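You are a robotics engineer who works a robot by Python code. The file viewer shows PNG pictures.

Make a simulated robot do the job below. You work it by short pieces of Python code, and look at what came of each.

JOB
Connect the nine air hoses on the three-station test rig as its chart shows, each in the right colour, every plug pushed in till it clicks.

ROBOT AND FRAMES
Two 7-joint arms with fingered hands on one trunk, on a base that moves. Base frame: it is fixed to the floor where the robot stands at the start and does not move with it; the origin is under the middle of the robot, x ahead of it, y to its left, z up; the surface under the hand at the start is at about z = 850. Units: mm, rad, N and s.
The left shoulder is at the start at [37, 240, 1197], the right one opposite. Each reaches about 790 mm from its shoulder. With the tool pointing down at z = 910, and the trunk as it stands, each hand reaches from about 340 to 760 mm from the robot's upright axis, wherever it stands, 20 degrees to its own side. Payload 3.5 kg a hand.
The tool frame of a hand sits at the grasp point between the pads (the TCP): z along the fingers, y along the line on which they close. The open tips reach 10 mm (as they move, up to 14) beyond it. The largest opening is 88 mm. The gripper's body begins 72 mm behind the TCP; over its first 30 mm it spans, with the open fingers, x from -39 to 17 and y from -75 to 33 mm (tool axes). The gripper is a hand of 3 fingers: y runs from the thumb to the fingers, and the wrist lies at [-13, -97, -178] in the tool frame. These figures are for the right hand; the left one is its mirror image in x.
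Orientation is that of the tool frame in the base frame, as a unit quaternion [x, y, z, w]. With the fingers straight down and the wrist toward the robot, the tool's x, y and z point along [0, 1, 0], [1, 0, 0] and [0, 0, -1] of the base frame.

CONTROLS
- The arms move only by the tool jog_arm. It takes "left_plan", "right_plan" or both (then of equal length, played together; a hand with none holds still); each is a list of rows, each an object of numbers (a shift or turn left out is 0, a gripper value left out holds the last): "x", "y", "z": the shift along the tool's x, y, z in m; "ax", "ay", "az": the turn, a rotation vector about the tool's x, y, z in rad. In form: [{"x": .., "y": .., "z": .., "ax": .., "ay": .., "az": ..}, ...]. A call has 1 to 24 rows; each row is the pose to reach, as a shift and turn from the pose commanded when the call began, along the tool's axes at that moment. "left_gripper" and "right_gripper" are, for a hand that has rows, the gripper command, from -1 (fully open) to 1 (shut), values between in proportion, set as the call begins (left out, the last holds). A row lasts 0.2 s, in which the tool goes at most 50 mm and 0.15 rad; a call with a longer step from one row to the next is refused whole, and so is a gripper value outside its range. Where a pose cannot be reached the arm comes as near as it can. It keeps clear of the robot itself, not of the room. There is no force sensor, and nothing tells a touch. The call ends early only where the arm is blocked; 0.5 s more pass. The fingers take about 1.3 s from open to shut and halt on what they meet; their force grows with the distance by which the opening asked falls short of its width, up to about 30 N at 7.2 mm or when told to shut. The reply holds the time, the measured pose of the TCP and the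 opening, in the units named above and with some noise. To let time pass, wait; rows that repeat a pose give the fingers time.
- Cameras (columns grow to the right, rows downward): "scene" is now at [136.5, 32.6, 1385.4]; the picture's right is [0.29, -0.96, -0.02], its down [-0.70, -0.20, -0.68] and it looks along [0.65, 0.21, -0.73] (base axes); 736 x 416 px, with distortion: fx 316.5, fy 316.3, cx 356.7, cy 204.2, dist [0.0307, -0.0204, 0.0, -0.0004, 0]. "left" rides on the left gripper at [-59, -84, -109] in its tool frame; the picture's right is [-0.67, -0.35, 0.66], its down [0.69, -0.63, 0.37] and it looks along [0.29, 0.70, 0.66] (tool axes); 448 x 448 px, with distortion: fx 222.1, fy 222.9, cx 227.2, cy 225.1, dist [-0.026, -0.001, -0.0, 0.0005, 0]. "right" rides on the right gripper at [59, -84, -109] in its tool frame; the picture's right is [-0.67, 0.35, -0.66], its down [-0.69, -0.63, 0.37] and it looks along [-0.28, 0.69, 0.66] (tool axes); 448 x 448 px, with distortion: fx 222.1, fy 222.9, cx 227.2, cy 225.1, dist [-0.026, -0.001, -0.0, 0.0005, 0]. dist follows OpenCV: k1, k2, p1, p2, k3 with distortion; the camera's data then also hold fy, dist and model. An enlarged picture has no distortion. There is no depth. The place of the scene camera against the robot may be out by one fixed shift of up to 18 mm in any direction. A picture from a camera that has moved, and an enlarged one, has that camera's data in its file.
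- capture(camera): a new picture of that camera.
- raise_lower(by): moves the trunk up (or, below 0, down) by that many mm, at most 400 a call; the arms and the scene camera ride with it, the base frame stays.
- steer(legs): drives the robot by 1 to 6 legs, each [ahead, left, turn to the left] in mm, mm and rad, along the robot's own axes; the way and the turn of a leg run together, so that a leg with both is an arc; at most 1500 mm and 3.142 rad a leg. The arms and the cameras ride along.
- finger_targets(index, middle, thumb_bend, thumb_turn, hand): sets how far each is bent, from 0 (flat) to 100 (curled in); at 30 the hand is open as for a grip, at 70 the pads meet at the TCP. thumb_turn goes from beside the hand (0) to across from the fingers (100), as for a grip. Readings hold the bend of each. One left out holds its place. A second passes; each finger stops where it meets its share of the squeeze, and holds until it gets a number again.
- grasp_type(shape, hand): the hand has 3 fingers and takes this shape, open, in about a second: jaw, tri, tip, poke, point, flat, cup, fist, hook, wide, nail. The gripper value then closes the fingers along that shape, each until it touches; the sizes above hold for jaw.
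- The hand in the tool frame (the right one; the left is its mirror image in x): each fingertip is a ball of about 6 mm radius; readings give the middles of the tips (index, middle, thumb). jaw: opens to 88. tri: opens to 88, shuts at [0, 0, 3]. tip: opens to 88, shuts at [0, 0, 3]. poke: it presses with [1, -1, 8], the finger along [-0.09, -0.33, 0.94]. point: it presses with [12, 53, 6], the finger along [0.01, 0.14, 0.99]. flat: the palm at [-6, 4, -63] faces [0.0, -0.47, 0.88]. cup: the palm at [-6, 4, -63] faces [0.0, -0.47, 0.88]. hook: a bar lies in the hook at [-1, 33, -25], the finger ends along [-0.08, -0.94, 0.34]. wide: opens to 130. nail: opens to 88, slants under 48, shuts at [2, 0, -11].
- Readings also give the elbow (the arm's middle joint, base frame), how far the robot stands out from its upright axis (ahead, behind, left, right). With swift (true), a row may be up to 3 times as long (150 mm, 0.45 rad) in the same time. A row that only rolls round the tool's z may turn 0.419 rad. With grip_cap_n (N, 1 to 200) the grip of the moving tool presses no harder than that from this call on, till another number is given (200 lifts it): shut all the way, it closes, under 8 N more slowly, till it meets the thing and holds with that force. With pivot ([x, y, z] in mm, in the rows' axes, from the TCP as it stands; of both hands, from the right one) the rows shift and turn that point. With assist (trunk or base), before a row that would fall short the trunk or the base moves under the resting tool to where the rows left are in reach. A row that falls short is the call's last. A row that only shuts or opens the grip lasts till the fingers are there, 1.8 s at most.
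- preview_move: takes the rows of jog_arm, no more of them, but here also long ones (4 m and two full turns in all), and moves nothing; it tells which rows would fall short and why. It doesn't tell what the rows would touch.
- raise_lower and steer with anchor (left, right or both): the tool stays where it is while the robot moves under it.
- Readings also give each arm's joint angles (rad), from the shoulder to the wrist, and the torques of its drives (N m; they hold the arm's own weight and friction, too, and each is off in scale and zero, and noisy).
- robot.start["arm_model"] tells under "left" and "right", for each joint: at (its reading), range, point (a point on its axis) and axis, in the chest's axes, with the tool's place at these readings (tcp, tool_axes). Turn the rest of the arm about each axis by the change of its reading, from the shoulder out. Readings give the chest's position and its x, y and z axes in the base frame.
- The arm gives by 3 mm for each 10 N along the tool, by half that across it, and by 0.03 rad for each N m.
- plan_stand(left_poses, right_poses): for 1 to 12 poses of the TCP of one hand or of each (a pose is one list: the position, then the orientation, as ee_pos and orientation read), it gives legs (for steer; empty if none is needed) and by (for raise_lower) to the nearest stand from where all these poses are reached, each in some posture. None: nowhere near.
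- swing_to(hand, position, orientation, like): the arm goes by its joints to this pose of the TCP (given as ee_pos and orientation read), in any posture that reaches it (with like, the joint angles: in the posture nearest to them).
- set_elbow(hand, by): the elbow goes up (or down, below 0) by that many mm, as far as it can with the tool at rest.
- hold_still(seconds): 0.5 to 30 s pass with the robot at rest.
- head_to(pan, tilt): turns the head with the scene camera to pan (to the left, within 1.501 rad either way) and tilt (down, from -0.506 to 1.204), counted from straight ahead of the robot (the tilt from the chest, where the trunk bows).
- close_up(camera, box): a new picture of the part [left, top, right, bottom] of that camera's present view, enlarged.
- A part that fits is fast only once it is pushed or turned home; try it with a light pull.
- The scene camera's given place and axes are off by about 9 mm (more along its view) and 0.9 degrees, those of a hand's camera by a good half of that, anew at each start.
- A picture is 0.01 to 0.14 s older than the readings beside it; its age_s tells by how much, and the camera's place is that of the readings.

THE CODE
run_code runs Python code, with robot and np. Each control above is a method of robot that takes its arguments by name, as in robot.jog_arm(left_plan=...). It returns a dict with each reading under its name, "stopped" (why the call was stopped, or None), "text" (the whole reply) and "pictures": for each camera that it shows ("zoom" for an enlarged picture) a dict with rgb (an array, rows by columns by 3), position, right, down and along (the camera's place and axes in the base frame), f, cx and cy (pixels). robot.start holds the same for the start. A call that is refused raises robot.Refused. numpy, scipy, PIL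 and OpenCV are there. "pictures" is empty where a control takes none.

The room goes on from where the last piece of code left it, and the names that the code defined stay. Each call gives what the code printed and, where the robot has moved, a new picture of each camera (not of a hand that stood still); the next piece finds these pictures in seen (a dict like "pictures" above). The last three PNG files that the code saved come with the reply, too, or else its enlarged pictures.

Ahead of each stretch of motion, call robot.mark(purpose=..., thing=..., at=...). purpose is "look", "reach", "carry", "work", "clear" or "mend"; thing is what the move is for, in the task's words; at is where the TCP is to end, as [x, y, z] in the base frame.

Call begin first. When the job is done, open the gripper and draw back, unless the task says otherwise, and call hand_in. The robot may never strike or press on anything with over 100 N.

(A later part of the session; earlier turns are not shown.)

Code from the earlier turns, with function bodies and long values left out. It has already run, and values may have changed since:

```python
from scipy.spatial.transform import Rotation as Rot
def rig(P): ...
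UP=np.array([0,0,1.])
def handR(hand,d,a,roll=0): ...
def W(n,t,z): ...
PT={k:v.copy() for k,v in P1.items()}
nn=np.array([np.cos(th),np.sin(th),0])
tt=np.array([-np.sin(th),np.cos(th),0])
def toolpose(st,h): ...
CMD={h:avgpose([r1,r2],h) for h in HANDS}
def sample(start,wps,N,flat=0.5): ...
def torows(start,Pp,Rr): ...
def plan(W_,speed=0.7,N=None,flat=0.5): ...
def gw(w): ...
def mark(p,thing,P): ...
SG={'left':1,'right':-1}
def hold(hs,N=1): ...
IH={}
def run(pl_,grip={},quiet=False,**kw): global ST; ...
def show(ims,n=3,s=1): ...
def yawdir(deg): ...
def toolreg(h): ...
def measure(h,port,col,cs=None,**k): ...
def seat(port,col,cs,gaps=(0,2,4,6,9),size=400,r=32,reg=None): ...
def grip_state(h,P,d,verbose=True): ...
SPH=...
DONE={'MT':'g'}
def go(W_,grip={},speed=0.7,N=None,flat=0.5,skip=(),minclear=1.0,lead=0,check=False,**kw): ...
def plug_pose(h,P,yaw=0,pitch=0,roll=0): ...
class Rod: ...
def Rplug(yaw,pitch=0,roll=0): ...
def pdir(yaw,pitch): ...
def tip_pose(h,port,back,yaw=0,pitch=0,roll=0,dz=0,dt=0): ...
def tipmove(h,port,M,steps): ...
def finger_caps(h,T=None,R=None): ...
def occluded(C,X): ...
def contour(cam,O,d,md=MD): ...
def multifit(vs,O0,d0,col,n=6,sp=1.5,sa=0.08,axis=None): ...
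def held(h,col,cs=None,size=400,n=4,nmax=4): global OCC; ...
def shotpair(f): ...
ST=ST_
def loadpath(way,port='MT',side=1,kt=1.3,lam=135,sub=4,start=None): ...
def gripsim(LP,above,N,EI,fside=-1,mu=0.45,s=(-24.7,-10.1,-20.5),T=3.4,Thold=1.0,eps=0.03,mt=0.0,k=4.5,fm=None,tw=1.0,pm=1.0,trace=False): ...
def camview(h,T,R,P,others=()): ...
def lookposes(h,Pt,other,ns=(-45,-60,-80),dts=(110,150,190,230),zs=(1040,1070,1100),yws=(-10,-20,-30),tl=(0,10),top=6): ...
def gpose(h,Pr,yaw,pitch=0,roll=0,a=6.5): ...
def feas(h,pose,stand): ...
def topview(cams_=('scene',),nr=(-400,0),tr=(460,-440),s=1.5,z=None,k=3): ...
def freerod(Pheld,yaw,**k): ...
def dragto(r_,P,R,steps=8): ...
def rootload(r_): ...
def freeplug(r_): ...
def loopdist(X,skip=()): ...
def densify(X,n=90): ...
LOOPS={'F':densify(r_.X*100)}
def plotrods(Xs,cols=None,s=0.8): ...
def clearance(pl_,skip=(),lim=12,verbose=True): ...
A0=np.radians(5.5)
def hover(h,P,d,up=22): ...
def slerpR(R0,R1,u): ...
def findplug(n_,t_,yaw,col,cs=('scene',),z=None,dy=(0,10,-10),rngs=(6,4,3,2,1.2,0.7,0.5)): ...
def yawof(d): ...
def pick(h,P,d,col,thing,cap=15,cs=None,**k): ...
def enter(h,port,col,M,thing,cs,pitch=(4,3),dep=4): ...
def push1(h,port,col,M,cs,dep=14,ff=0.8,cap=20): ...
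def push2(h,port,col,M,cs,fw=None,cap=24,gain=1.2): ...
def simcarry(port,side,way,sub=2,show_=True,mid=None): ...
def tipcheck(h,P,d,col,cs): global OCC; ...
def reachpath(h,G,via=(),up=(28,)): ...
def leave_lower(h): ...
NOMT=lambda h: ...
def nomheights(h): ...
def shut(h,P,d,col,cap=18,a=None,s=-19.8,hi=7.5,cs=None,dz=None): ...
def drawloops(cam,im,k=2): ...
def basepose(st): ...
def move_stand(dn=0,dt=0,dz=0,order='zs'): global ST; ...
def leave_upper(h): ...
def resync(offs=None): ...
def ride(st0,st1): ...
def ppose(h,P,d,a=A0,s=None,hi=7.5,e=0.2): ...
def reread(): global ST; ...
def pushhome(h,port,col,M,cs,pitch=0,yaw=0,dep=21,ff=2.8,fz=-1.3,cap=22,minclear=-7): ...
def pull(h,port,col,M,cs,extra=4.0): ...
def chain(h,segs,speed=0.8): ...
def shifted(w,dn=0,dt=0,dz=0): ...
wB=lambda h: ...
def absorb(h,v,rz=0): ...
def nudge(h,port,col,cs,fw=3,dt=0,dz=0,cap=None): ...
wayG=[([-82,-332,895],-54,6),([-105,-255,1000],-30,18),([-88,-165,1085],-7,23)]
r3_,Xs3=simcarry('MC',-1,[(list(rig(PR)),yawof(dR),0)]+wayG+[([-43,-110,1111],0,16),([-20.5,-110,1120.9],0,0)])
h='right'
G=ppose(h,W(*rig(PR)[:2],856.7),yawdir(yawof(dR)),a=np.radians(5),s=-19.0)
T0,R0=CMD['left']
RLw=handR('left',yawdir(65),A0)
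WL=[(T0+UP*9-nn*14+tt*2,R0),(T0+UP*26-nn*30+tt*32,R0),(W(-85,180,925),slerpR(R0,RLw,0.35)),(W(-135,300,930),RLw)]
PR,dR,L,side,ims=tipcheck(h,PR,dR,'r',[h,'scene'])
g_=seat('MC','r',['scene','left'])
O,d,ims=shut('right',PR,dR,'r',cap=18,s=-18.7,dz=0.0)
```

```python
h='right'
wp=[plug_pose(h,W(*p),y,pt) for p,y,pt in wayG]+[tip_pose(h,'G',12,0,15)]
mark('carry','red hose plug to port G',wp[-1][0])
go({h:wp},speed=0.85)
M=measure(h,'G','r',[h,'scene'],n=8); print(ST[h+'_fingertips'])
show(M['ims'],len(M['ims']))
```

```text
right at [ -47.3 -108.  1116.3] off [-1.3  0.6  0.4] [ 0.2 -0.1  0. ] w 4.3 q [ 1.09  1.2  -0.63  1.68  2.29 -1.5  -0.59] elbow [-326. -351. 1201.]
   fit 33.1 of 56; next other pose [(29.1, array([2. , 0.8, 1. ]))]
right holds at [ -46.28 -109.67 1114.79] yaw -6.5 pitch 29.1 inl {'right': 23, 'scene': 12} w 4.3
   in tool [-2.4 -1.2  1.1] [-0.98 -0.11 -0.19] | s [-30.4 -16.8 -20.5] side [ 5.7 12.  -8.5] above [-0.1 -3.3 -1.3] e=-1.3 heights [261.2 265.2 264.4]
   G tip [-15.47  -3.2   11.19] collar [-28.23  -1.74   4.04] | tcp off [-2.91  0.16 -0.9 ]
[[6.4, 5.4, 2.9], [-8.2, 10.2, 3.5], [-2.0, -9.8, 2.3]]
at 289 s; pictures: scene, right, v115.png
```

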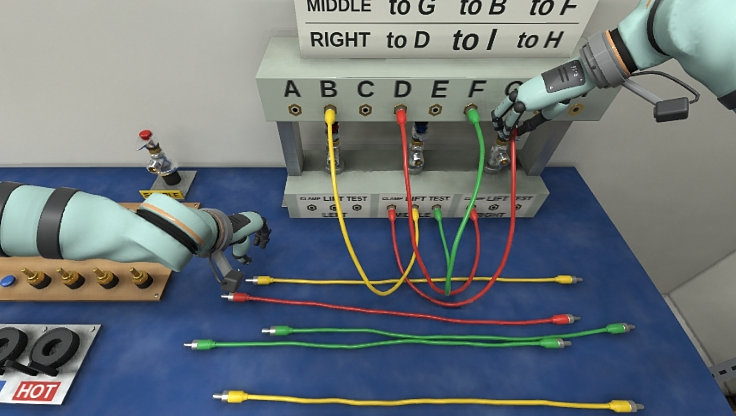

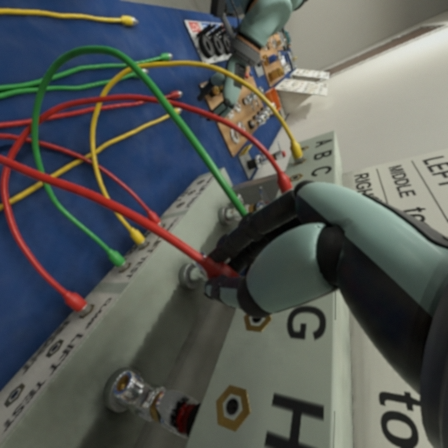

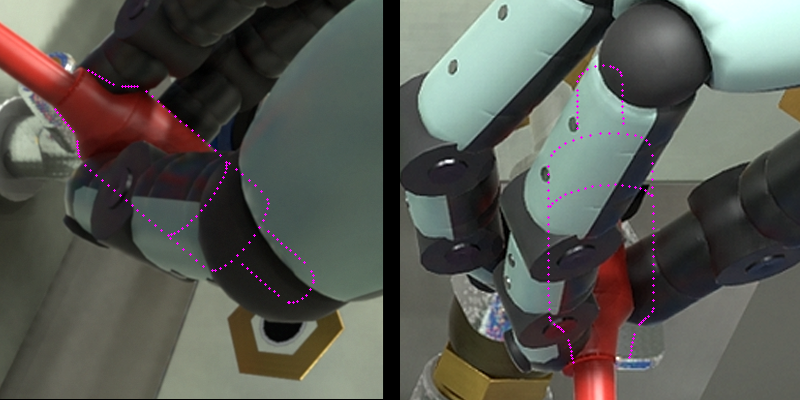

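```python
h='right'; IH[h]=(np.array([1.7,-1.4,3.9]),np.array([-0.998,-0.01,0.07]))
wp=[plug_pose(h,W(-88,-165,1082),-7,20),plug_pose(h,W(-105,-255,997),-30,14),plug_pose(h,W(-84,-330,893),-54,2),plug_pose(h,W(-82,-341,862),-59,-3)]
mark('mend','red hose plug for port G',wp[-1][0])
go({h:wp},speed=0.85)
run(hold([h],2),grip={h:gw(29)})
PR,dR,ims=findplug(-82,-344,-62,'r',('right','scene'),dy=(0,8,-8))
grip_state(h,PR,dR); print(nomheights(h))
show(ims,2)
```

```text
right at [ -80.9 -340.8  866.6] off [-0.9  0.8  0.7] [0.1 0.4 0.2] w 3.6 q [ 0.43  1.28 -0.57  1.38  1.98 -0.88 -0.45] elbow [-433. -397. 1128.]
right at [ -81.2 -340.8  866.5] off [-1.3  0.9  0.6] [-0.   0.4  0.1] w 28.9 q [ 0.43  1.28 -0.57  1.38  1.98 -0.88 -0.45] elbow [-433. -397. 1128.]
plug at [ -77.19 -342.21  857.06] yaw -55.9 pitch -0.1 inl [38, 90] / 160
   in tool [-3.9  1.   7.7] [-1.    0.04  0.01] | s [-28.8 -15.1 -25.9] side [ 19.3  19.8 -22.9] above [4.  5.1 4.2] e=4.3 heights [11.9 13.  12.3]
[13.56 14.38 15.17]
at 295 s; pictures: scene, right, v116.png
```

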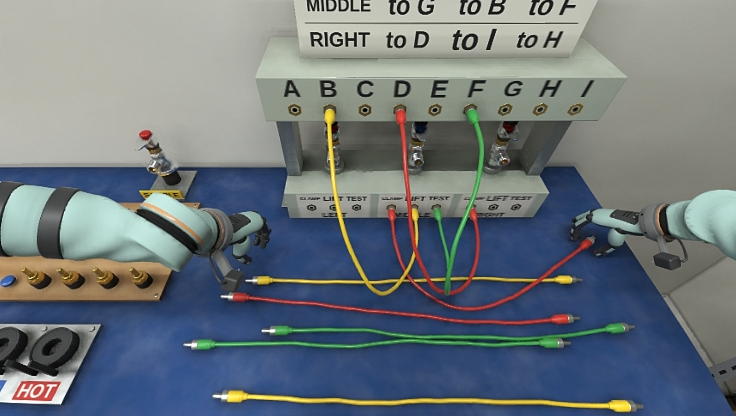

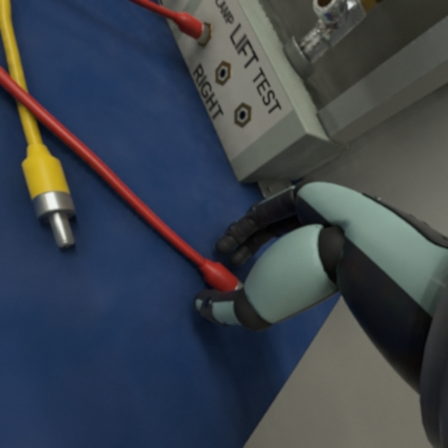

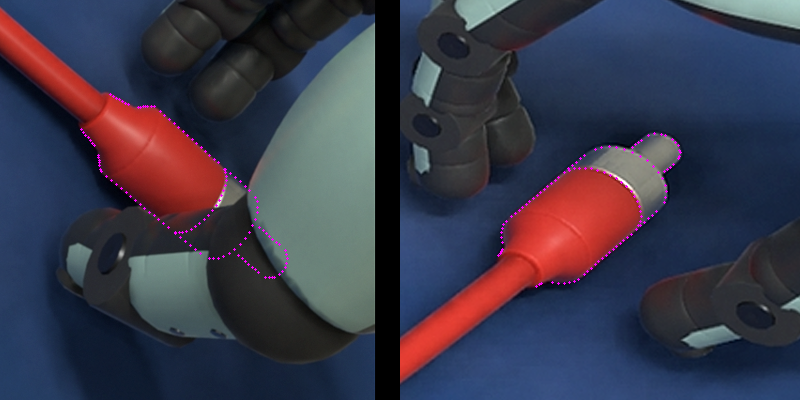

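```python
IH['right']=(np.array([1.7,-1.4,4.3]),np.array([-0.99,0,0.14]))
TR,RR=tip_pose('right','G',8,0,14)
o_=lookposes('left',PT['G']-nn*12,('right',TR,RR),ns=(-50,-65,-85),dts=(170,210,250),zs=(1150,1175),yws=(-5,-12,-20,-30),tl=(0,8))
```

```text
((-50, 60, 1175, 12, 0), array([204., 179.]), 321, array([ 0.38, -0.77, -0.51]), [(15.2, 'pip'), (4.1, 'pip')], 32, array([ 1.93,  0.63, -1.45,  1.27,  2.48, -1.16, -0.08]))
((-50, 100, 1150, 5, 0), array([177., 167.]), 347, array([ 0.32, -0.86, -0.4 ]), [(13.8, 'knuckle'), (10.7, 'pip')], 23, array([ 1.87,  0.72, -1.47,  1.32,  2.58, -1.18, -0.29]))
((-50, 100, 1150, 12, 0), array([187., 153.]), 342, array([ 0.35, -0.84, -0.41]), [(22.8, 'knuckle'), (8.5, 'pip')], 24, array([ 1.89,  0.75, -1.49,  1.39,  2.47, -1.09, -0.14]))
((-50, 100, 1175, 5, 0), array([189., 176.]), 357, array([ 0.31, -0.83, -0.46]), [(13.4, 'pip'), (9.5, 'pip')], 34, array([ 1.91,  0.72, -1.46,  1.29,  2.62, -1.24, -0.27]))
((-50, 100, 1150, 20, 0), array([201., 138.]), 335, array([ 0.39, -0.82, -0.42]), [(33.4, 'knuckle'), (6.0, 'pip')], 21, array([ 1.92,  0.77, -1.53,  1.46,  2.35, -1.01,  0.04]))
((-50, 100, 1150, 5, 8), array([180., 166.]), 346, array([ 0.36, -0.85, -0.37]), [(15.7, 'knuckle'), (9.4, 'pip')], 24, array([ 1.91,  0.77, -1.51,  1.46,  2.41, -1.02, -0.28]))
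at 295 s; pictures: none, as the robot has not moved
```

```python
h='right'; G=ppose(h,W(*rig(PR)[:2],856.7),yawdir(yawof(dR)),a=np.radians(7.5),s=-18.7); off=toolreg(h)[0]-CMD[h][0]; off2=toolpose(ST,h)[0]-CMD[h][0]
G=(G[0]-(off-UP*off[2])-UP*off2[2]*0.5,G[1])
RLk=handR('left',yawdir(18),np.radians(4)); R0=CMD['left'][1]
WL=[(W(-105,275,1090),slerpR(R0,RLk,0.5)),(W(-72,195,1165),slerpR(R0,RLk,0.85)),(W(-60,105,1157),RLk)]
mark('mend','red hose plug for port G',G[0])
pl_=plan({'left':WL},0.8); N=len(pl_['left'][0]); Pr,Rr,_=sample(CMD[h],[G],4)
pl_[h]=(np.r_[Pr,[Pr[-1]]*(N-4)],np.r_[Rr,[Rr[-1]]*(N-4)])
print(clearance(pl_),robot.preview_move(**{k+'_plan':torows(CMD[k],*pl_[k]) for k in pl_})['text'][:200])
```

```text
17.542389271967522 every row is in reach
left fingertips at the last pose, as now bent (base frame): [[536.0, 309.0, 1153.0], [544.0, 318.0, 1155.0], [514.0, 337.0, 1156.0]]
right fingertips at the last pose, as now ben
at 295 s; pictures: scene
```

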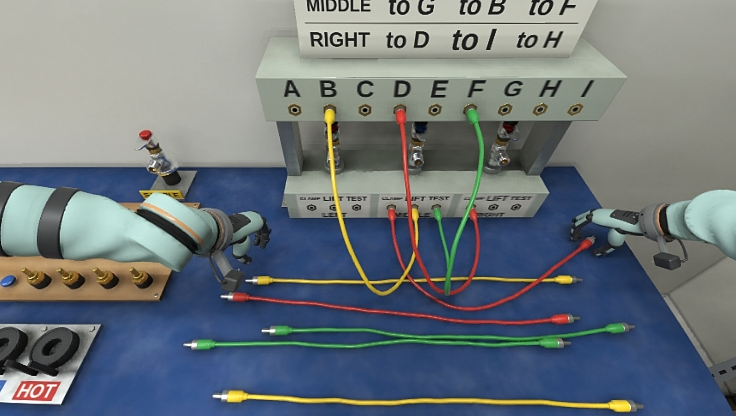

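```python
h='right'
go({h:[G]},N=3,flat=0.5)
PR,dR,L,side,ims=tipcheck(h,PR,dR,'r',[h,'scene']); print(nomheights(h))
show(ims,2)
```

```text
right at [ -76.3 -343.6  861. ] off [-0.7  1.8  0.3] [ 0.1  0.4 -0.1] w 29.0 q [ 0.41  1.29 -0.58  1.42  1.84 -0.79 -0.48] elbow [-437. -396. 1126.]
plug at [ -77.12 -342.38  857.03] yaw -55.9 pitch -0.3 inl [46, 86] / 159
   in tool [1.4 0.6 3.3] [-0.99  0.    0.13] | s [-24.2 -11.2 -19.7] side [ 19.4  18.9 -22.7] above [-0.8  1.8  0. ] e=0.1 heights [7.1 9.6 8. ]
[7.52 9.98 9.68]
at 296 s; pictures: scene, right, v117.png
```

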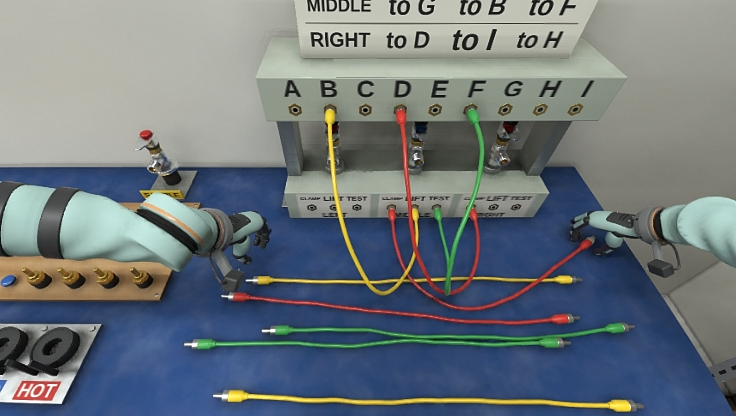

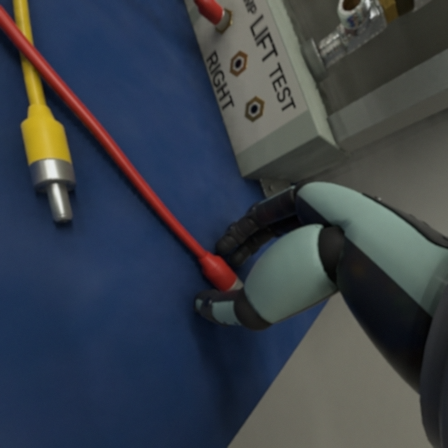

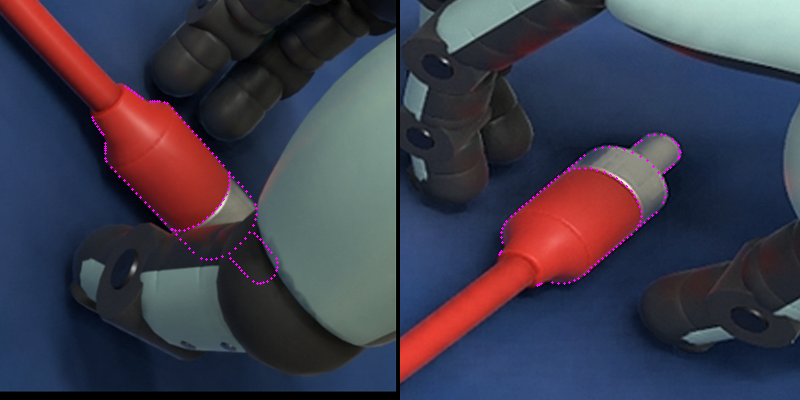

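```python
O,d,ims=shut('right',PR,dR,'r',cap=23,s=-18.3,dz=0.1)
show(ims,2)
```

```text
correct along 1.2 side 0.0 dz 0.1
right at [ -75.8 -344.1  861.6] off [-1.   2.4  0.8] [ 0.2  0.2 -0.2] w 9.1 q [ 0.41  1.28 -0.57  1.41  1.85 -0.8  -0.49] elbow [-438. -395. 1124.]
   fit 104.8 of 126; next other pose []
right holds at [ -76.91 -342.26  857.35] yaw -58.7 pitch -0.6 inl {'right': 37, 'scene': 74} w 9.1
   in tool [ 3.3 -1.2  3.5] [-0.99 -0.05  0.14] | s [-22.4  -9.2 -16.6] side [ 14.6  11.9 -12.5] above [-1.3  1.6  0.6] e=0.1 heights [7.1 9.8 8.7]
   tips [[4.4, 13.5, 4.6], [-8.9, 10.1, 3.5], [-0.3, -13.9, 3.5]] [ 8.2 10.6 10.2]
at 297 s; pictures: scene, right, v118.png
```

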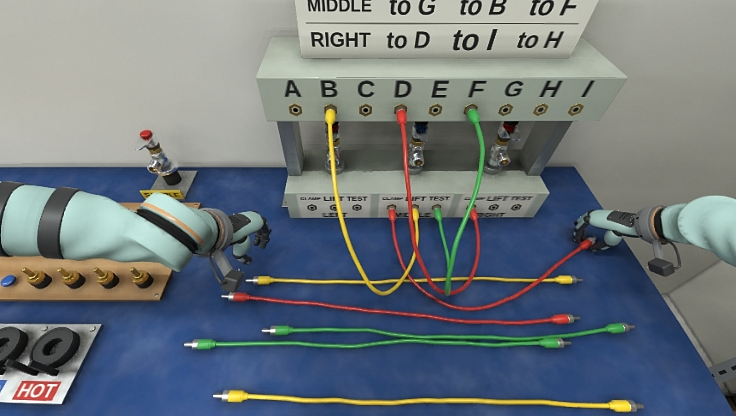

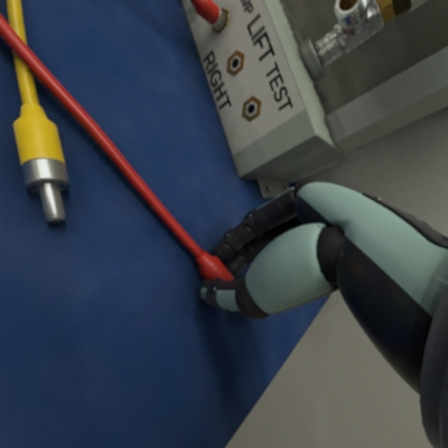

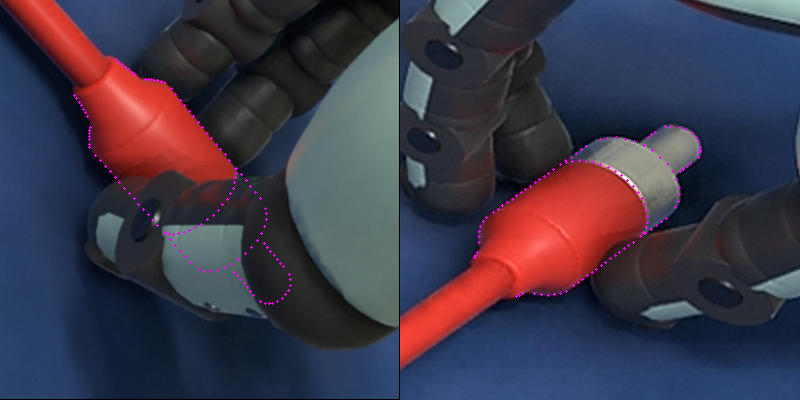

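```python
h='right'; T0,R0=CMD[h]
mark('carry','red hose plug to port G',tip_pose(h,'G',12,0,15)[0])
run({h:(np.array([T0+UP*0.8,T0+UP*2,T0+UP*6]),np.array([R0]*3))},grip={h:1},grip_cap_n=23)
O,d,ims=held(h,'r',[h,'scene'],n=4); print(ST[h+'_fingertips'])
show(ims,2)
```

```text
right at [ -76.  -345.5  865.3] off [-1.2  0.9 -1.5] [ 0.1  0.4 -0. ] w 6.0 q [ 0.41  1.3  -0.57  1.43  1.85 -0.8  -0.48] elbow [-437. -393. 1129.]
   fit 79.7 of 104; next other pose []
right holds at [ -79.81 -344.96  861.7 ] yaw -50.3 pitch -3.5 inl {'right': 36, 'scene': 49} w 6.0
   in tool [ 3.4 -3.   2.7] [-0.98  0.1   0.18] | s [-21.4  -7.6 -17.5] side [ 10.5  10.7 -10.7] above [-1.7  2.3  1.6] e=0.7 heights [10.8 13.9 14.1]
[[5.3, 7.3, 4.3], [-8.9, 8.9, 2.9], [-1.2, -13.3, 1.8]]
at 299 s; pictures: scene, right, v119.png
```

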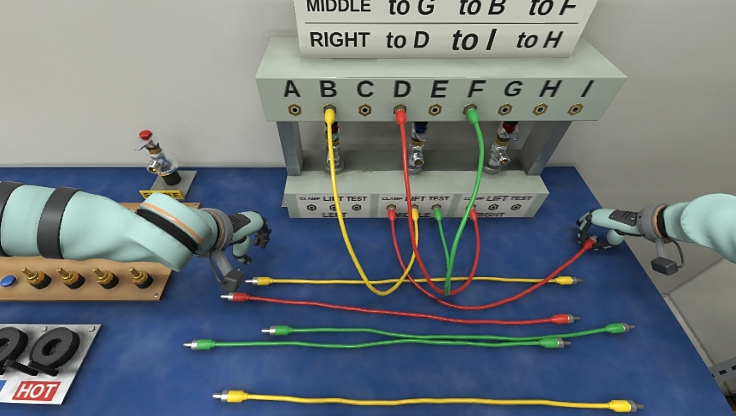

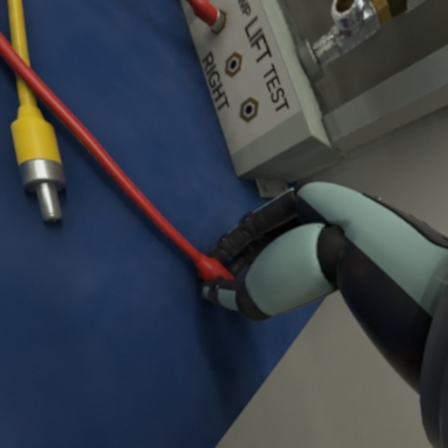

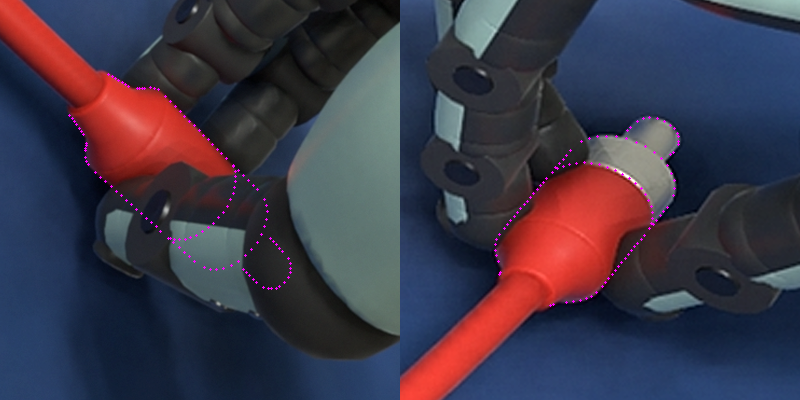

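```python
h='right'
wp=[plug_pose(h,W(*p),y,pt) for p,y,pt in (([-84,-330,895],-46,4),([-105,-255,1000],-27,16),([-88,-165,1085],-6,21))]+[tip_pose(h,'G',12,0,13)]
go({h:wp,'left':WL},speed=0.8)
M=measure(h,'G','r',[h,'scene','left'],n=8); print(ST[h+'_fingertips'])
show(M['ims'],len(M['ims']))
```

```text
right at [ -44.  -107.6 1114.9] off [ 0.3 -0.3 -1.9] [ 0.   0.2 -0. ] w 6.1 q [ 1.05  1.25 -0.64  1.78  2.14 -1.32 -0.53] elbow [-341. -361. 1203.]
left at [ -63.2  102.9 1158.1] off [-3.2 -2.1  1.1] [ 0.1 -0.1 -0.1] w 21.6 q [ 1.92  0.81 -1.48  1.57  2.24 -1.02  0.11] elbow [-242.  445. 1341.]
   fit 70.8 of 126; next other pose [(61.3, array([-0.7, -2.1,  1.9]))]
right holds at [ -45.74 -109.36 1110.39] yaw -3.9 pitch 13.2 inl {'right': 24, 'scene': 25, 'left': 28} w 6.1
   in tool [ 2.3 -1.7  4.5] [-0.98  0.03  0.18] | s [-23.6  -9.6 -20.9] side [  9.2  10.1 -11.7] above [0.  4.2 2.8] e=2.2 heights [260.8 268.  263.9]
   G tip [-11.26  -1.74  -2.39] collar [-25.54  -0.76  -5.74] | tcp off [-0.92 -0.55 -1.29]
[[5.4, 7.4, 4.0], [-9.1, 8.8, 2.4], [1.5, -13.4, 1.8]]
at 302 s; pictures: scene, right, left, v120.png
```

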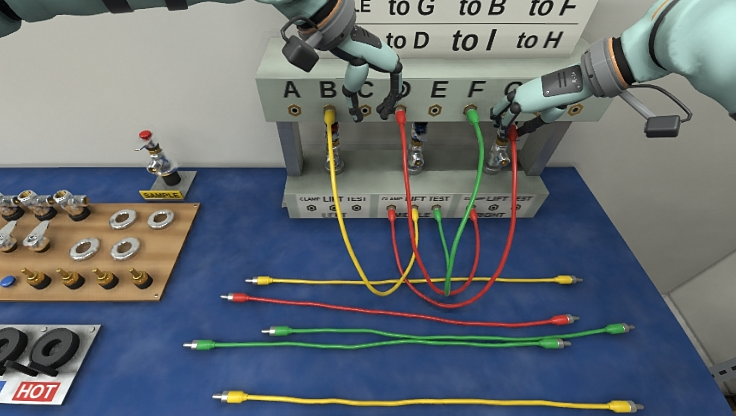

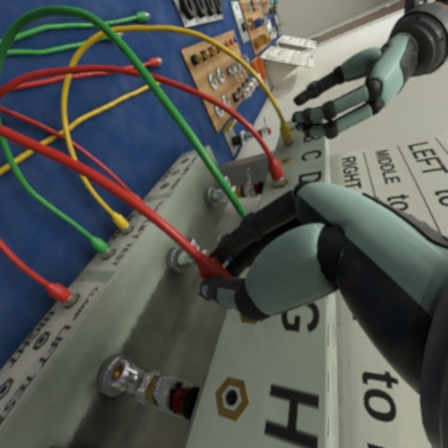

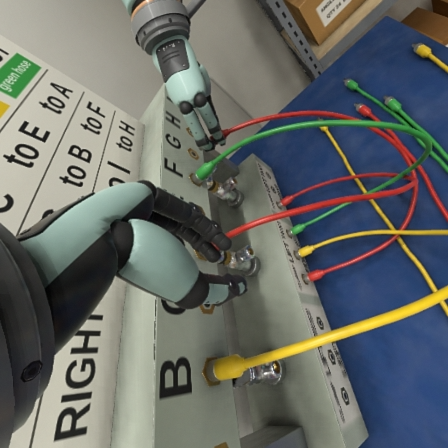

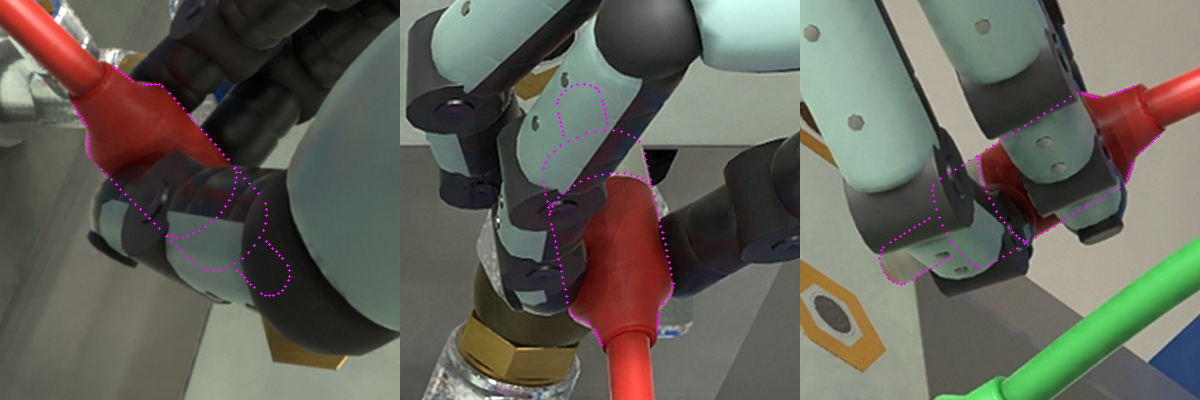

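```python
M=enter('right','G','r',M,'red hose plug into port G',['right','scene','left'],pitch=(10,8),dep=4.5)
show(M['ims'],len(M['ims']))
```

```text
right at [ -29.4 -108.3 1121.2] off [-0.5 -0.5 -1.1] [-0.1  0.2  0.2] w 6.2 q [ 1.16  1.18 -0.69  1.6   2.29 -1.49 -0.58] elbow [-311. -340. 1209.]
   fit 81.0 of 126; next other pose [(54.9, array([ 0.6,  1. , -1.4]))]
right holds at [ -32.29 -109.74 1116.14] yaw -0.7 pitch 8.1 inl {'right': 27, 'scene': 24, 'left': 37} w 6.2
   in tool [ 3.2 -1.7  4.2] [-0.98  0.02  0.18] | s [-22.8  -8.8 -19.4] side [ 9.2  9.7 -9.9] above [-0.1  4.7  2.4] e=2.0 heights [266.6 273.4 269.6]
   G tip [ 2.85 -0.18  0.27] collar [-11.7   0.   -1.8] | tcp off [-1.62 -0.33 -1.11]
   force [-6.1 -1.5 -1.4]
at 303 s; pictures: scene, right, v121.png
```

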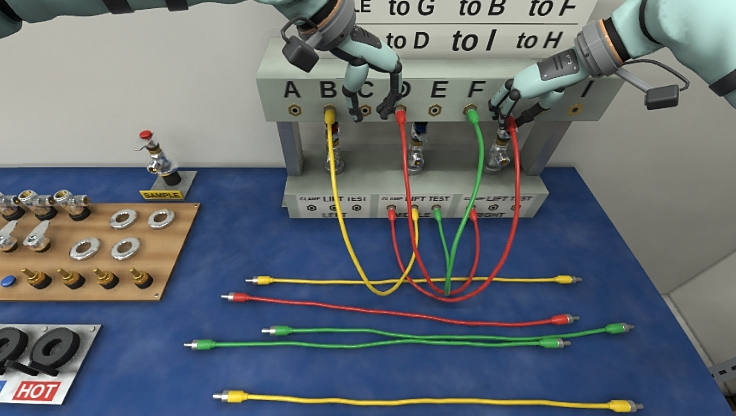

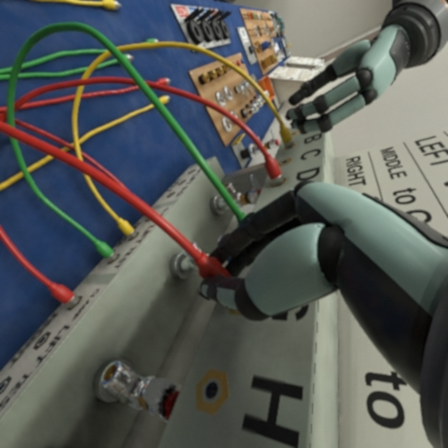

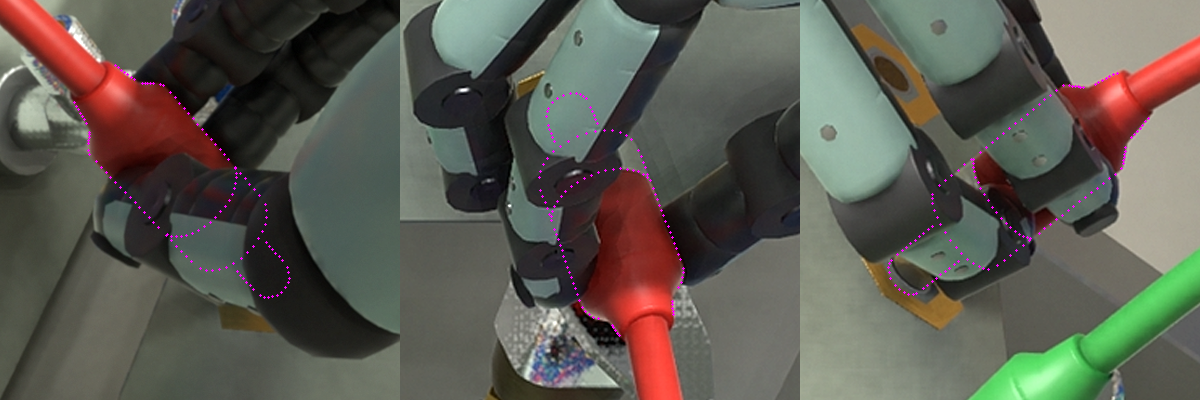

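```python
M=pushhome('right','G','r',M,['right','scene','left'],pitch=0,dep=22.5,ff=1.6,fz=-0.8,cap=24,minclear=-8)
show(M['ims'],len(M['ims']))
```

```text
clearance: [(-6.0, ('right', 'tip', 'beam'), 6), (-3.2, ('right', 'pip', 'beam'), 6), (4.5, ('right', 'thumbip', 'beam'), 6), (4.7, ('right', 'thumbbase', 'beam'), 6), (10.6, ('right', 'palm', 'beam'), 6)]
right at [ -15.9 -108.8 1126.4] off [-7.   0.8  0.5] [0.1 0.4 0.2] w 5.9 q [ 1.29  1.07 -0.78  1.34  2.45 -1.7  -0.56] elbow [-286. -313. 1220.]
   fit 100.0 of 142; next other pose [(80.1, array([-0. , -0.9,  1. ]))]
right holds at [ -20.4  -109.83 1121.17] yaw -0.6 pitch -0.5 inl {'right': 40, 'scene': 33, 'left': 37} w 5.9
   in tool [ 5.9 -1.4  4.1] [-0.98  0.01  0.18] | s [-20.7  -6.9 -17.8] side [ 10.2  10.  -11.1] above [-0.2  4.1  2.5] e=1.9 heights [271.9 276.1 274.5]
   G tip [15.1  -0.22 -0.04] collar [ 0.4  -0.06  0.1 ] | tcp off [-6.33  1.08  0.34]
   force [-22.5  -0.5  -3.9] [ 0.96 -1.1  -0.54]
at 305 s; pictures: scene, right, v122.png
```

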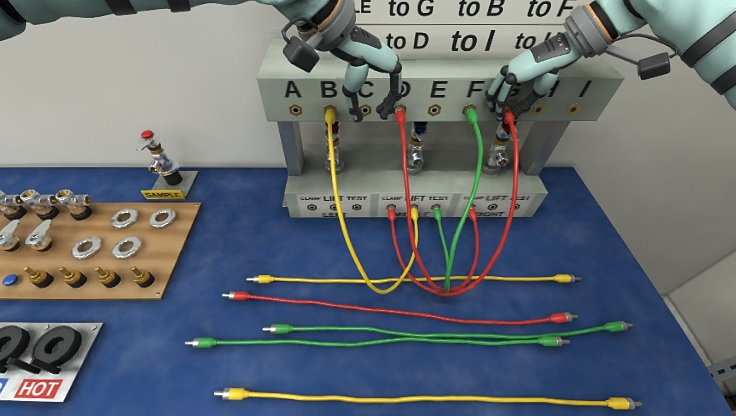

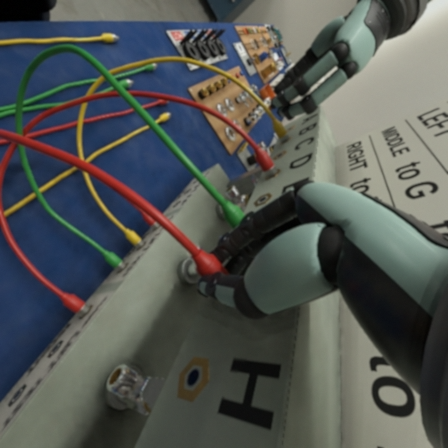

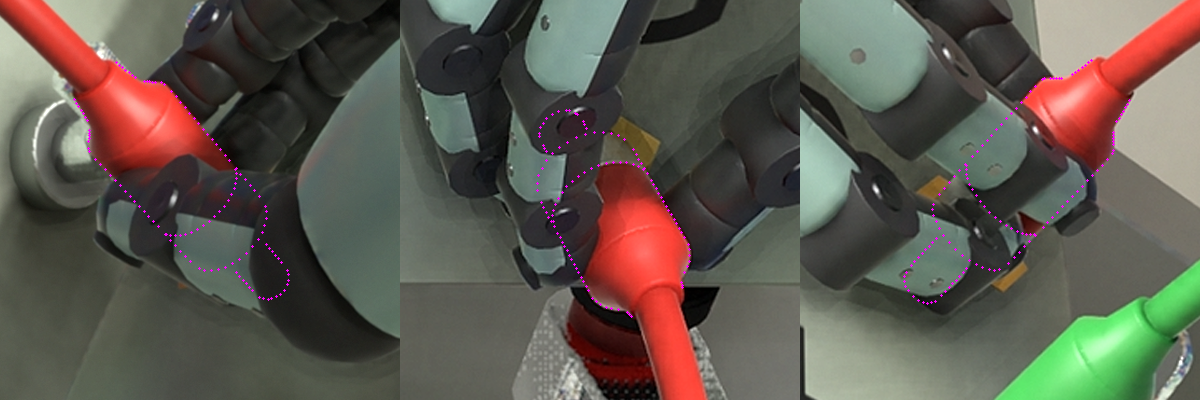

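```python
M=pull('right','G','r',M,['right','scene','left'])
LOOPS['G']=densify(r3_.X*100)
def chest_at(n0,t0,dz):   # from the readings seen so far; dz is counted from the start height
    return np.array([n0-np.interp(dz,[0,15,80,180],[4,7,22,40]),t0,1197+dz]),np.interp(dz,[0,15,80,180],[5.2,4.7,1.75,-1])
def wdist(h,Pr,yaw,pitch,stand,a=6.5,roll=0):
    T,R=gpose(h,Pr,yaw,pitch,roll,a); c,p=chest_at(*stand); C=Rot.from_euler('y',p,degrees=True).as_matrix()
    return int(np.linalg.norm(C.T@(T+R@[13*SG[h],-97,-178]-c)-[39.5,239*SG[h],1.4]))
def simfirst(P0,yaw0,way):
    fr=freerod(P0,yaw0); Xs=[fr.X*100]
    for P_,y_,p_,ro in way:
        dragto(fr,P_,Rplug(y_,p_,ro)); Xs.append(fr.X*100); print(P_,rootload(fr).round(1),freeplug(fr),loopdist(fr.X*100))
    return fr,Xs
fr,Xs=simfirst([-245,247,856.5],90,(([-228,258,893],80,6,0),([-150,235,922],44,12,-5),([-88,175,900],14,8,-12),([-47,122,885],0,4,-14),([-21,122,885],0,0,-14)))
Pf,yf=freeplug(fr)
wayA=[([-250,-250,893],-78,6),([-235,-160,1010],-55,18),([-185,-50,1125],-30,25),([-140,80,1160],-10,24),([-85,192,1130],-1,19)]
rA,Xs2=simcarry('LT',-1,[(list(Pf),yf,0)]+wayA+[([-43,220,1112],0,14),([-20.5,220,1120.9],0,0)])
for dz in (15,60,110):
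    st_=(-564,125,dz); print(dz,'L',wdist('left',[-245,247,857],90,0,st_),wdist('left',[-16,122,885],0,0,st_,roll=14),'R',[wdist('right',p,y,pt,st_) for p,y,pt in [(Pf,yf,0)]+wayA+[([-16,220,1121],0,0)]])
show([plotrods(Xs+Xs2)],1)
```

```text
clearance: [(0.5, ('right', 'tip', 'beam'), 1), (3.5, ('right', 'pip', 'beam'), 1), (10.9, ('right', 'thumbbase', 'beam'), 1), (11.2, ('right', 'thumbip', 'beam'), 1)]
right at [ -17.6 -109.1 1124.2] off [ 4.8  0.  -1.9] [0.  0.2 0. ] w 6.2 q [ 1.27  1.1  -0.76  1.41  2.44 -1.67 -0.53] elbow [-293. -324. 1219.]
   fit 86.6 of 131; next other pose [(44.4, array([-0.5, -3.3,  3.8]))]
right holds at [ -20.51 -109.62 1120.48] yaw -0.8 pitch 1.3 inl {'right': 37, 'scene': 24, 'left': 40} w 6.2
   in tool [ 2.7 -1.3  4.3] [-0.99  0.01  0.15] | s [-21.8  -8.9 -19. ] side [ 11.2  10.3 -10.4] above [0.3 4.8 2.4] e=2.1 heights [271.7 276.5 273.7]
   G tip [14.98 -0.09  0.43] collar [0.29 0.1  0.09] | tcp off [ 3.79  0.77 -0.95]
   force [ 1.4 -2.   0.3]
[-228, 258, 893] [1.7 3.7 0. ] (array([-245., -295.,  855.]), -90) {'F': 54, 'D': 66, 'B': 65, 'G': 63}
[-150, 235, 922] [ 5.8  4.9 -0. ] (array([-245., -290.,  855.]), -89) {'F': 52, 'D': 64, 'B': 46, 'G': 60}
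[-88, 175, 900] [2.8 4.9 0. ] (array([-245., -294.,  855.]), -88) {'F': 60, 'D': 74, 'B': 49, 'G': 70}
[-47, 122, 885] [2.3 4.5 0. ] (array([-245., -297.,  855.]), -82) {'F': 63, 'D': 74, 'B': 38, 'G': 72}
[-21, 122, 885] [ 4.6  6.3 -0. ] (array([-248., -295.,  855.]), -80) {'F': 50, 'D': 59, 'B': 28, 'G': 51}
[-249. -272.  874.] [-79.   3.] load [0.7 3.3 0.3] F 117.0 {'F': 63, 'D': 73, 'B': 36, 'G': 70}
[-250. -250.  893.] [-78.   6.] load [2.  4.4 0.1] F 128.0 {'F': 76, 'D': 87, 'B': 43, 'G': 74}
[-242. -205.  952.] [-66.  12.] load [ 2.3  7.  -0.6] F 141.0 {'F': 85, 'D': 102, 'B': 50, 'G': 74}
[-235. -160. 1010.] [-55.  18.] load [ 1.5  8.5 -1.6] F 148.0 {'F': 78, 'D': 104, 'B': 53, 'G': 74}
[-210. -105. 1068.] [-42.  22.] load [ 1.3 10.  -2.8] F 160.0 {'F': 61, 'D': 94, 'B': 56, 'G': 56}
[-185.  -50. 1125.] [-30.  25.] load [ 1.1 11.1 -4. ] F 177.0 {'F': 55, 'D': 80, 'B': 47, 'G': 74}
[-162.   15. 1142.] [-20.  24.] load [ 2.1 10.6 -5.1] F 177.0 {'F': 77, 'D': 86, 'B': 50, 'G': 74}
[-140.   80. 1160.] [-10.  24.] load [ 2.7  9.6 -6.2] F 172.0 {'F': 109, 'D': 76, 'B': 46, 'G': 74}
[-112.  136. 1145.] [-6. 22.] load [ 3.6  8.1 -7.1] F 164.0 {'F': 141, 'D': 91, 'B': 45, 'G': 74}
[ -85.  192. 1130.] [-1. 19.] load [ 3.6  6.3 -8.1] F 153.0 {'F': 170, 'D': 137, 'B': 33, 'G': 74}
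[ -64.  206. 1121.] [-0. 16.] load [ 3.7  5.7 -8.4] F 148.0 {'F': 170, 'D': 142, 'B': 39, 'G': 74}
[ -43.  220. 1112.] [ 0. 14.] load [ 3.8  5.3 -8.7] F 143.0 {'F': 170, 'D': 148, 'B': 48, 'G': 74}
[ -32.  220. 1116.] [0. 7.] load [ 3.2  6.8 -8.8] F 143.0 {'F': 170, 'D': 148, 'B': 46, 'G': 74}
[ -20.  220. 1121.] [0. 0.] load [ 2.6  8.3 -8.9] F 184.0 {'F': 170, 'D': 145, 'B': 46, 'G': 74}
15 L 285 546 R [319, 263, 191, 240, 336, 442, 568]
60 L 322 572 R [352, 296, 212, 239, 333, 445, 572]
110 L 364 602 R [391, 336, 244, 249, 336, 451, 579]
at 306 s; pictures: scene, left, v123.png
```

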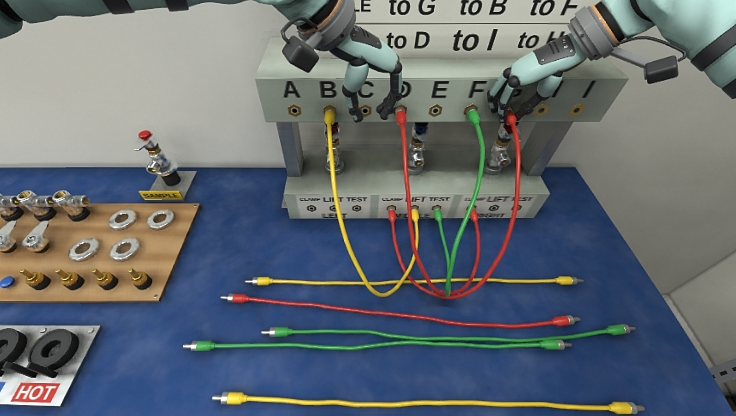

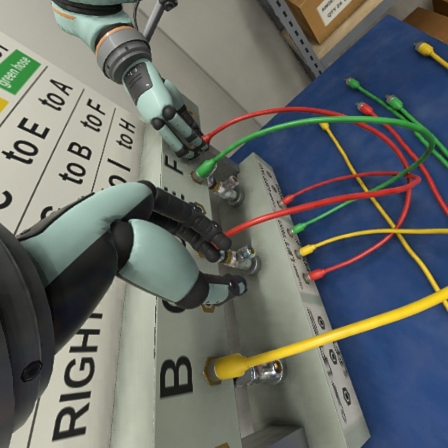

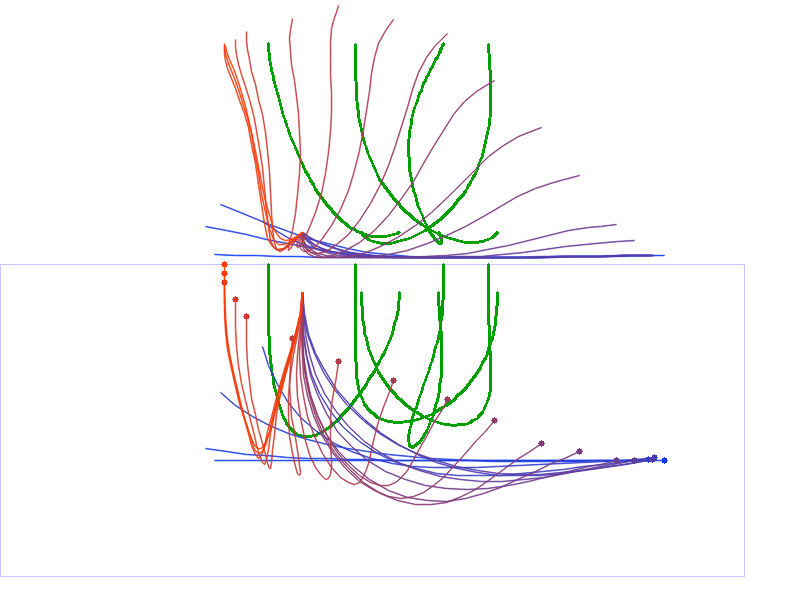

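```python
DONE['G']='r'
def handloop(h,way,a=6.5):
    out=[]
    for (p0,y0,t0_),(p1,y1,t1_) in zip(way[:-1],way[1:]):
        m=1e9
        for u in np.linspace(0,1,6):
            T,R=gpose(h,np.array(p0)*(1-u)+np.array(p1)*u,y0*(1-u)+y1*u,t0_*(1-u)+t1_*u,0,a)
            for n,c,r_ in SPH:
                q=T+R@(np.array(c)*[SG[h],1,1]); m=min(m,min(np.linalg.norm(L-q,axis=1).min() for L in LOOPS.values())-r_-3)
        out.append(int(m))
    return out
wayA=[([-240,-262,893],-76,6),([-195,-185,1020],-46,18),([-150,-75,1135],-22,23),([-125,70,1160],-7,22),([-85,190,1135],-1,18)]
rA,Xs2=simcarry('LT',-1,[(list(Pf),yf,0)]+wayA+[([-43,220,1112],0,14),([-20.5,220,1120.9],0,0)])
for st_ in ((-564,200,15),(-564,220,15),(-564,200,50)):
    print(st_,'L',wdist('left',[-245,247,857],90,0,st_),wdist('left',[-16,122,885],0,0,st_,roll=14),'R',[wdist('right',p,y,pt,st_) for p,y,pt in [(Pf,yf,0)]+wayA+[([-16,220,1121],0,0)]])
print(handloop('right',[(list(Pf),yf,0)]+wayA+[([-43,220,1112],0,14)]))
```

```text
[-244. -278.  874.] [-78.   3.] load [0.3 3.3 0.3] F 116.0 {'F': 59, 'D': 69, 'B': 34, 'G': 65}
[-240. -262.  893.] [-76.   6.] load [1.3 4.4 0.2] F 126.0 {'F': 67, 'D': 78, 'B': 39, 'G': 74}
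[-218. -224.  956.] [-61.  12.] load [ 1.1  7.3 -0.6] F 142.0 {'F': 71, 'D': 85, 'B': 43, 'G': 74}
[-195. -185. 1020.] [-46.  18.] load [-0.6  9.2 -1.6] F 159.0 {'F': 55, 'D': 76, 'B': 44, 'G': 62}
[-172. -130. 1078.] [-34.  20.] load [-0.1 11.  -2.7] F 173.0 {'F': 38, 'D': 65, 'B': 44, 'G': 42}
[-150.  -75. 1135.] [-22.  23.] load [ 0.2 11.5 -3.9] F 183.0 {'F': 26, 'D': 53, 'B': 31, 'G': 65}
[-138.   -2. 1148.] [-14.  22.] load [ 1.9 10.8 -4.9] F 178.0 {'F': 50, 'D': 67, 'B': 37, 'G': 74}
[-125.   70. 1160.] [-7. 22.] load [ 2.7  9.7 -6.1] F 172.0 {'F': 92, 'D': 67, 'B': 39, 'G': 74}
[-105.  130. 1148.] [-4. 20.] load [ 3.6  8.2 -7. ] F 163.0 {'F': 131, 'D': 86, 'B': 44, 'G': 74}
[ -85.  190. 1135.] [-1. 18.] load [ 3.4  6.8 -8.1] F 154.0 {'F': 170, 'D': 136, 'B': 34, 'G': 74}
[ -64.  205. 1124.] [-0. 16.] load [ 3.7  6.  -8.3] F 148.0 {'F': 170, 'D': 141, 'B': 39, 'G': 74}
[ -43.  220. 1112.] [ 0. 14.] load [ 3.8  5.3 -8.7] F 143.0 {'F': 170, 'D': 148, 'B': 48, 'G': 74}
[ -32.  220. 1116.] [0. 7.] load [ 3.2  6.8 -8.8] F 143.0 {'F': 170, 'D': 148, 'B': 46, 'G': 74}
[ -20.  220. 1121.] [0. 0.] load [ 2.6  8.3 -8.9] F 184.0 {'F': 170, 'D': 145, 'B': 46, 'G': 74}
(-564, 200, 15) L 325 566 R [368, 323, 280, 303, 341, 415, 541]
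(-564, 220, 15) L 338 572 R [383, 337, 292, 309, 340, 409, 535]
(-564, 200, 50) L 350 585 R [391, 345, 291, 302, 338, 416, 544]
[120, 33, 21, 43, 17, 15]
at 306 s; pictures: none, as the robot has not moved
```

```python
T0,R0=CMD['right']; RRw=handR('right',yawdir(-72),A0)
WR=leave_upper('right')+[(W(-75,-200,1120),slerpR(R0,RRw,0.25)),(W(-150,-320,1010),slerpR(R0,RRw,0.7)),(W(-205,-385,935),RRw)]
T0,R0=CMD['left']; RLw=handR('left',yawdir(70),A0)
WL=[(W(-68,190,1165),slerpR(R0,RLw,0.1)),(W(-100,255,1090),slerpR(R0,RLw,0.45)),(W(-150,245,960),RLw)]
mark('clear','red hose plug in port G',WR[-1][0])
go({'right':WR,'left':WL},grip={'right':gw(26),'left':gw(24)},lead=2,skip=('G',),speed=0.8)
mark('reach','green hose plug for LEFT TEST',W(-245,247,860))
move_stand(dt=80)
g_=seat('G','r',['scene'])
PL,dL,ims=findplug(-245,247,90,'g',('left','scene'))
show(ims+g_[3],3)
```

```text
clearance: [(7.2, ('right', 'tip', 'beam'), 1), (10.2, ('right', 'pip', 'beam'), 1)]
right at [-206.2 -384.3  935.3] off [-1.2  0.7  0.3] [0.3 0.2 0. ] w 26.1 q [ 0.22  2.   -0.88  1.93  2.37 -0.16 -0.7 ] elbow [-509. -401. 1316.]
left at [-152.4  244.5  961.3] off [-2.4 -0.5  1.3] [-0.1  0.  -0.3] w 22.7 q [ 1.61  1.05 -1.76  2.31  1.03 -1.3   1.91] elbow [-268.  532. 1267.]
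left at [-152.6  328.3  959.9] off [-2.4 -0.5  1.3] [ 0.1 -0.3  0.2] w 22.7 q [ 1.61  1.05 -1.76  2.32  1.03 -1.32  1.92] elbow [-266.  614. 1265.]
right at [-207.5 -300.7  936.4] off [-1.2  0.7  0.3] [0.2 0.2 0.6] w 26.1 q [ 0.22  2.   -0.88  1.93  2.38 -0.16 -0.71] elbow [-508. -314. 1317.]
base [-567.5  202. ] heading -0.33 chest [-570.8  205.2 1210.1] [-286.0, 169.0]
SEAT G gap 0.78 side [ 0.05 -0.08] yaw,pitch [-1.1 -0. ] inl [69]
plug at [-246.2   246.86  855.25] yaw 90.4 pitch -0.1 inl [25, 107] / 155
at 312 s; pictures: scene, right, left, v124.png
```

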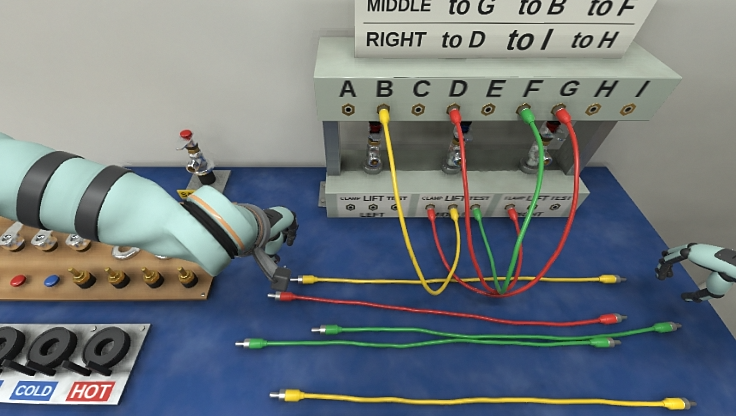

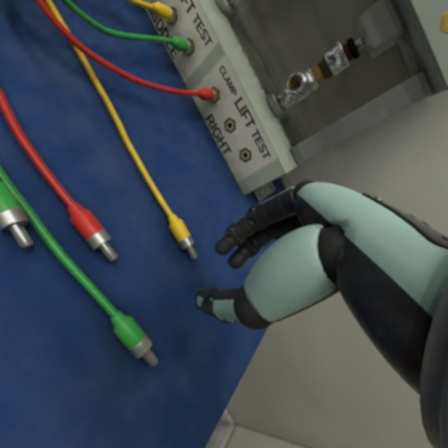

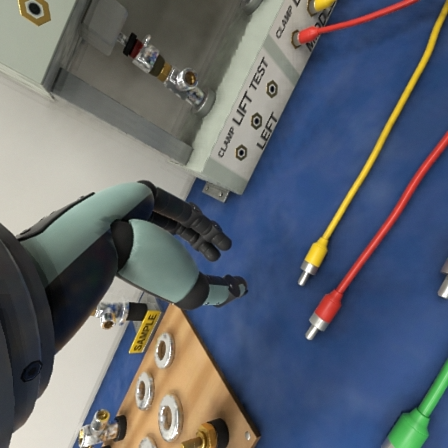

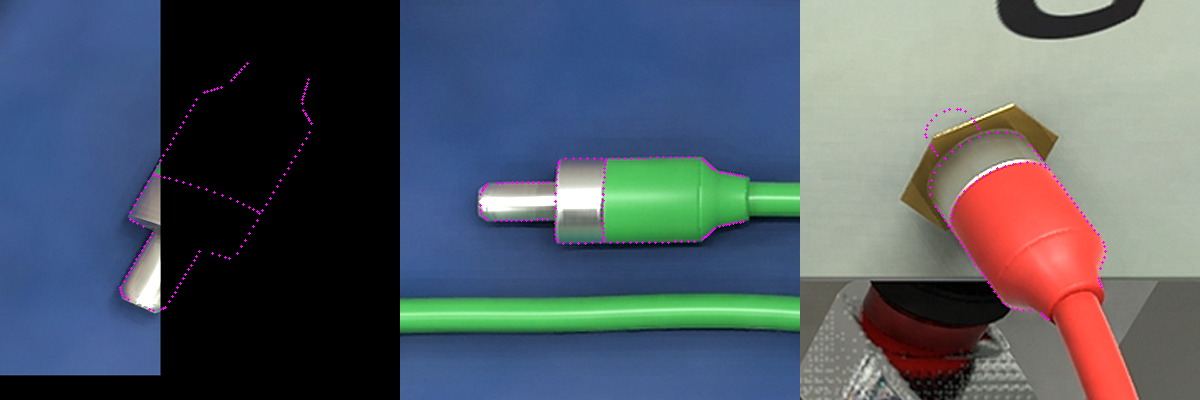

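```python
absorb('left',(-2.0,-3.5,1.0)); absorb('right',(-0.8,-2.5,0.3))
h='left'; PL=W(-246.8,246.9,856.6); dL=yawdir(90.3)
G=ppose(h,PL,dL,a=np.radians(6.5),s=-19.2); G=(G[0]+nn*5.5,G[1])
go({h:[(W(-205,275,925),slerpR(CMD[h][1],G[1],0.75)),(G[0]+UP*20,G[1])]},speed=0.7,check=True)
PL,dL,ims=findplug(-246.8,246.9,90,'g',('left','scene'),dy=(0,))
L,side,up=grip_state(h,PL,dL); print(nomheights(h))
show(ims,2)
```

```text
left at [-240.7  248.5  880.8] off [-0.1  0.4 -0.1] [ 0.3 -0.5  0.2] w 22.7 q [ 1.53  0.46 -1.87  2.24  1.33 -2.02  2.92] elbow [-212.  464. 1187.]
plug at [-246.98  246.16  856.97] yaw 91.4 pitch 1.2 inl [76, 1] / 82
   in tool [-4.8 -7.8 22.9] [ 1.   -0.02  0.1 ] | s [-22.4  -9.2 -17.7] side [ 25.5  25.9 -10.4] above [18.8 20.3 21.5] e=20.4 heights [26.9 28.7 29.3]
[27.5  29.84 29.32]
at 314 s; pictures: scene, left, v125.png
```

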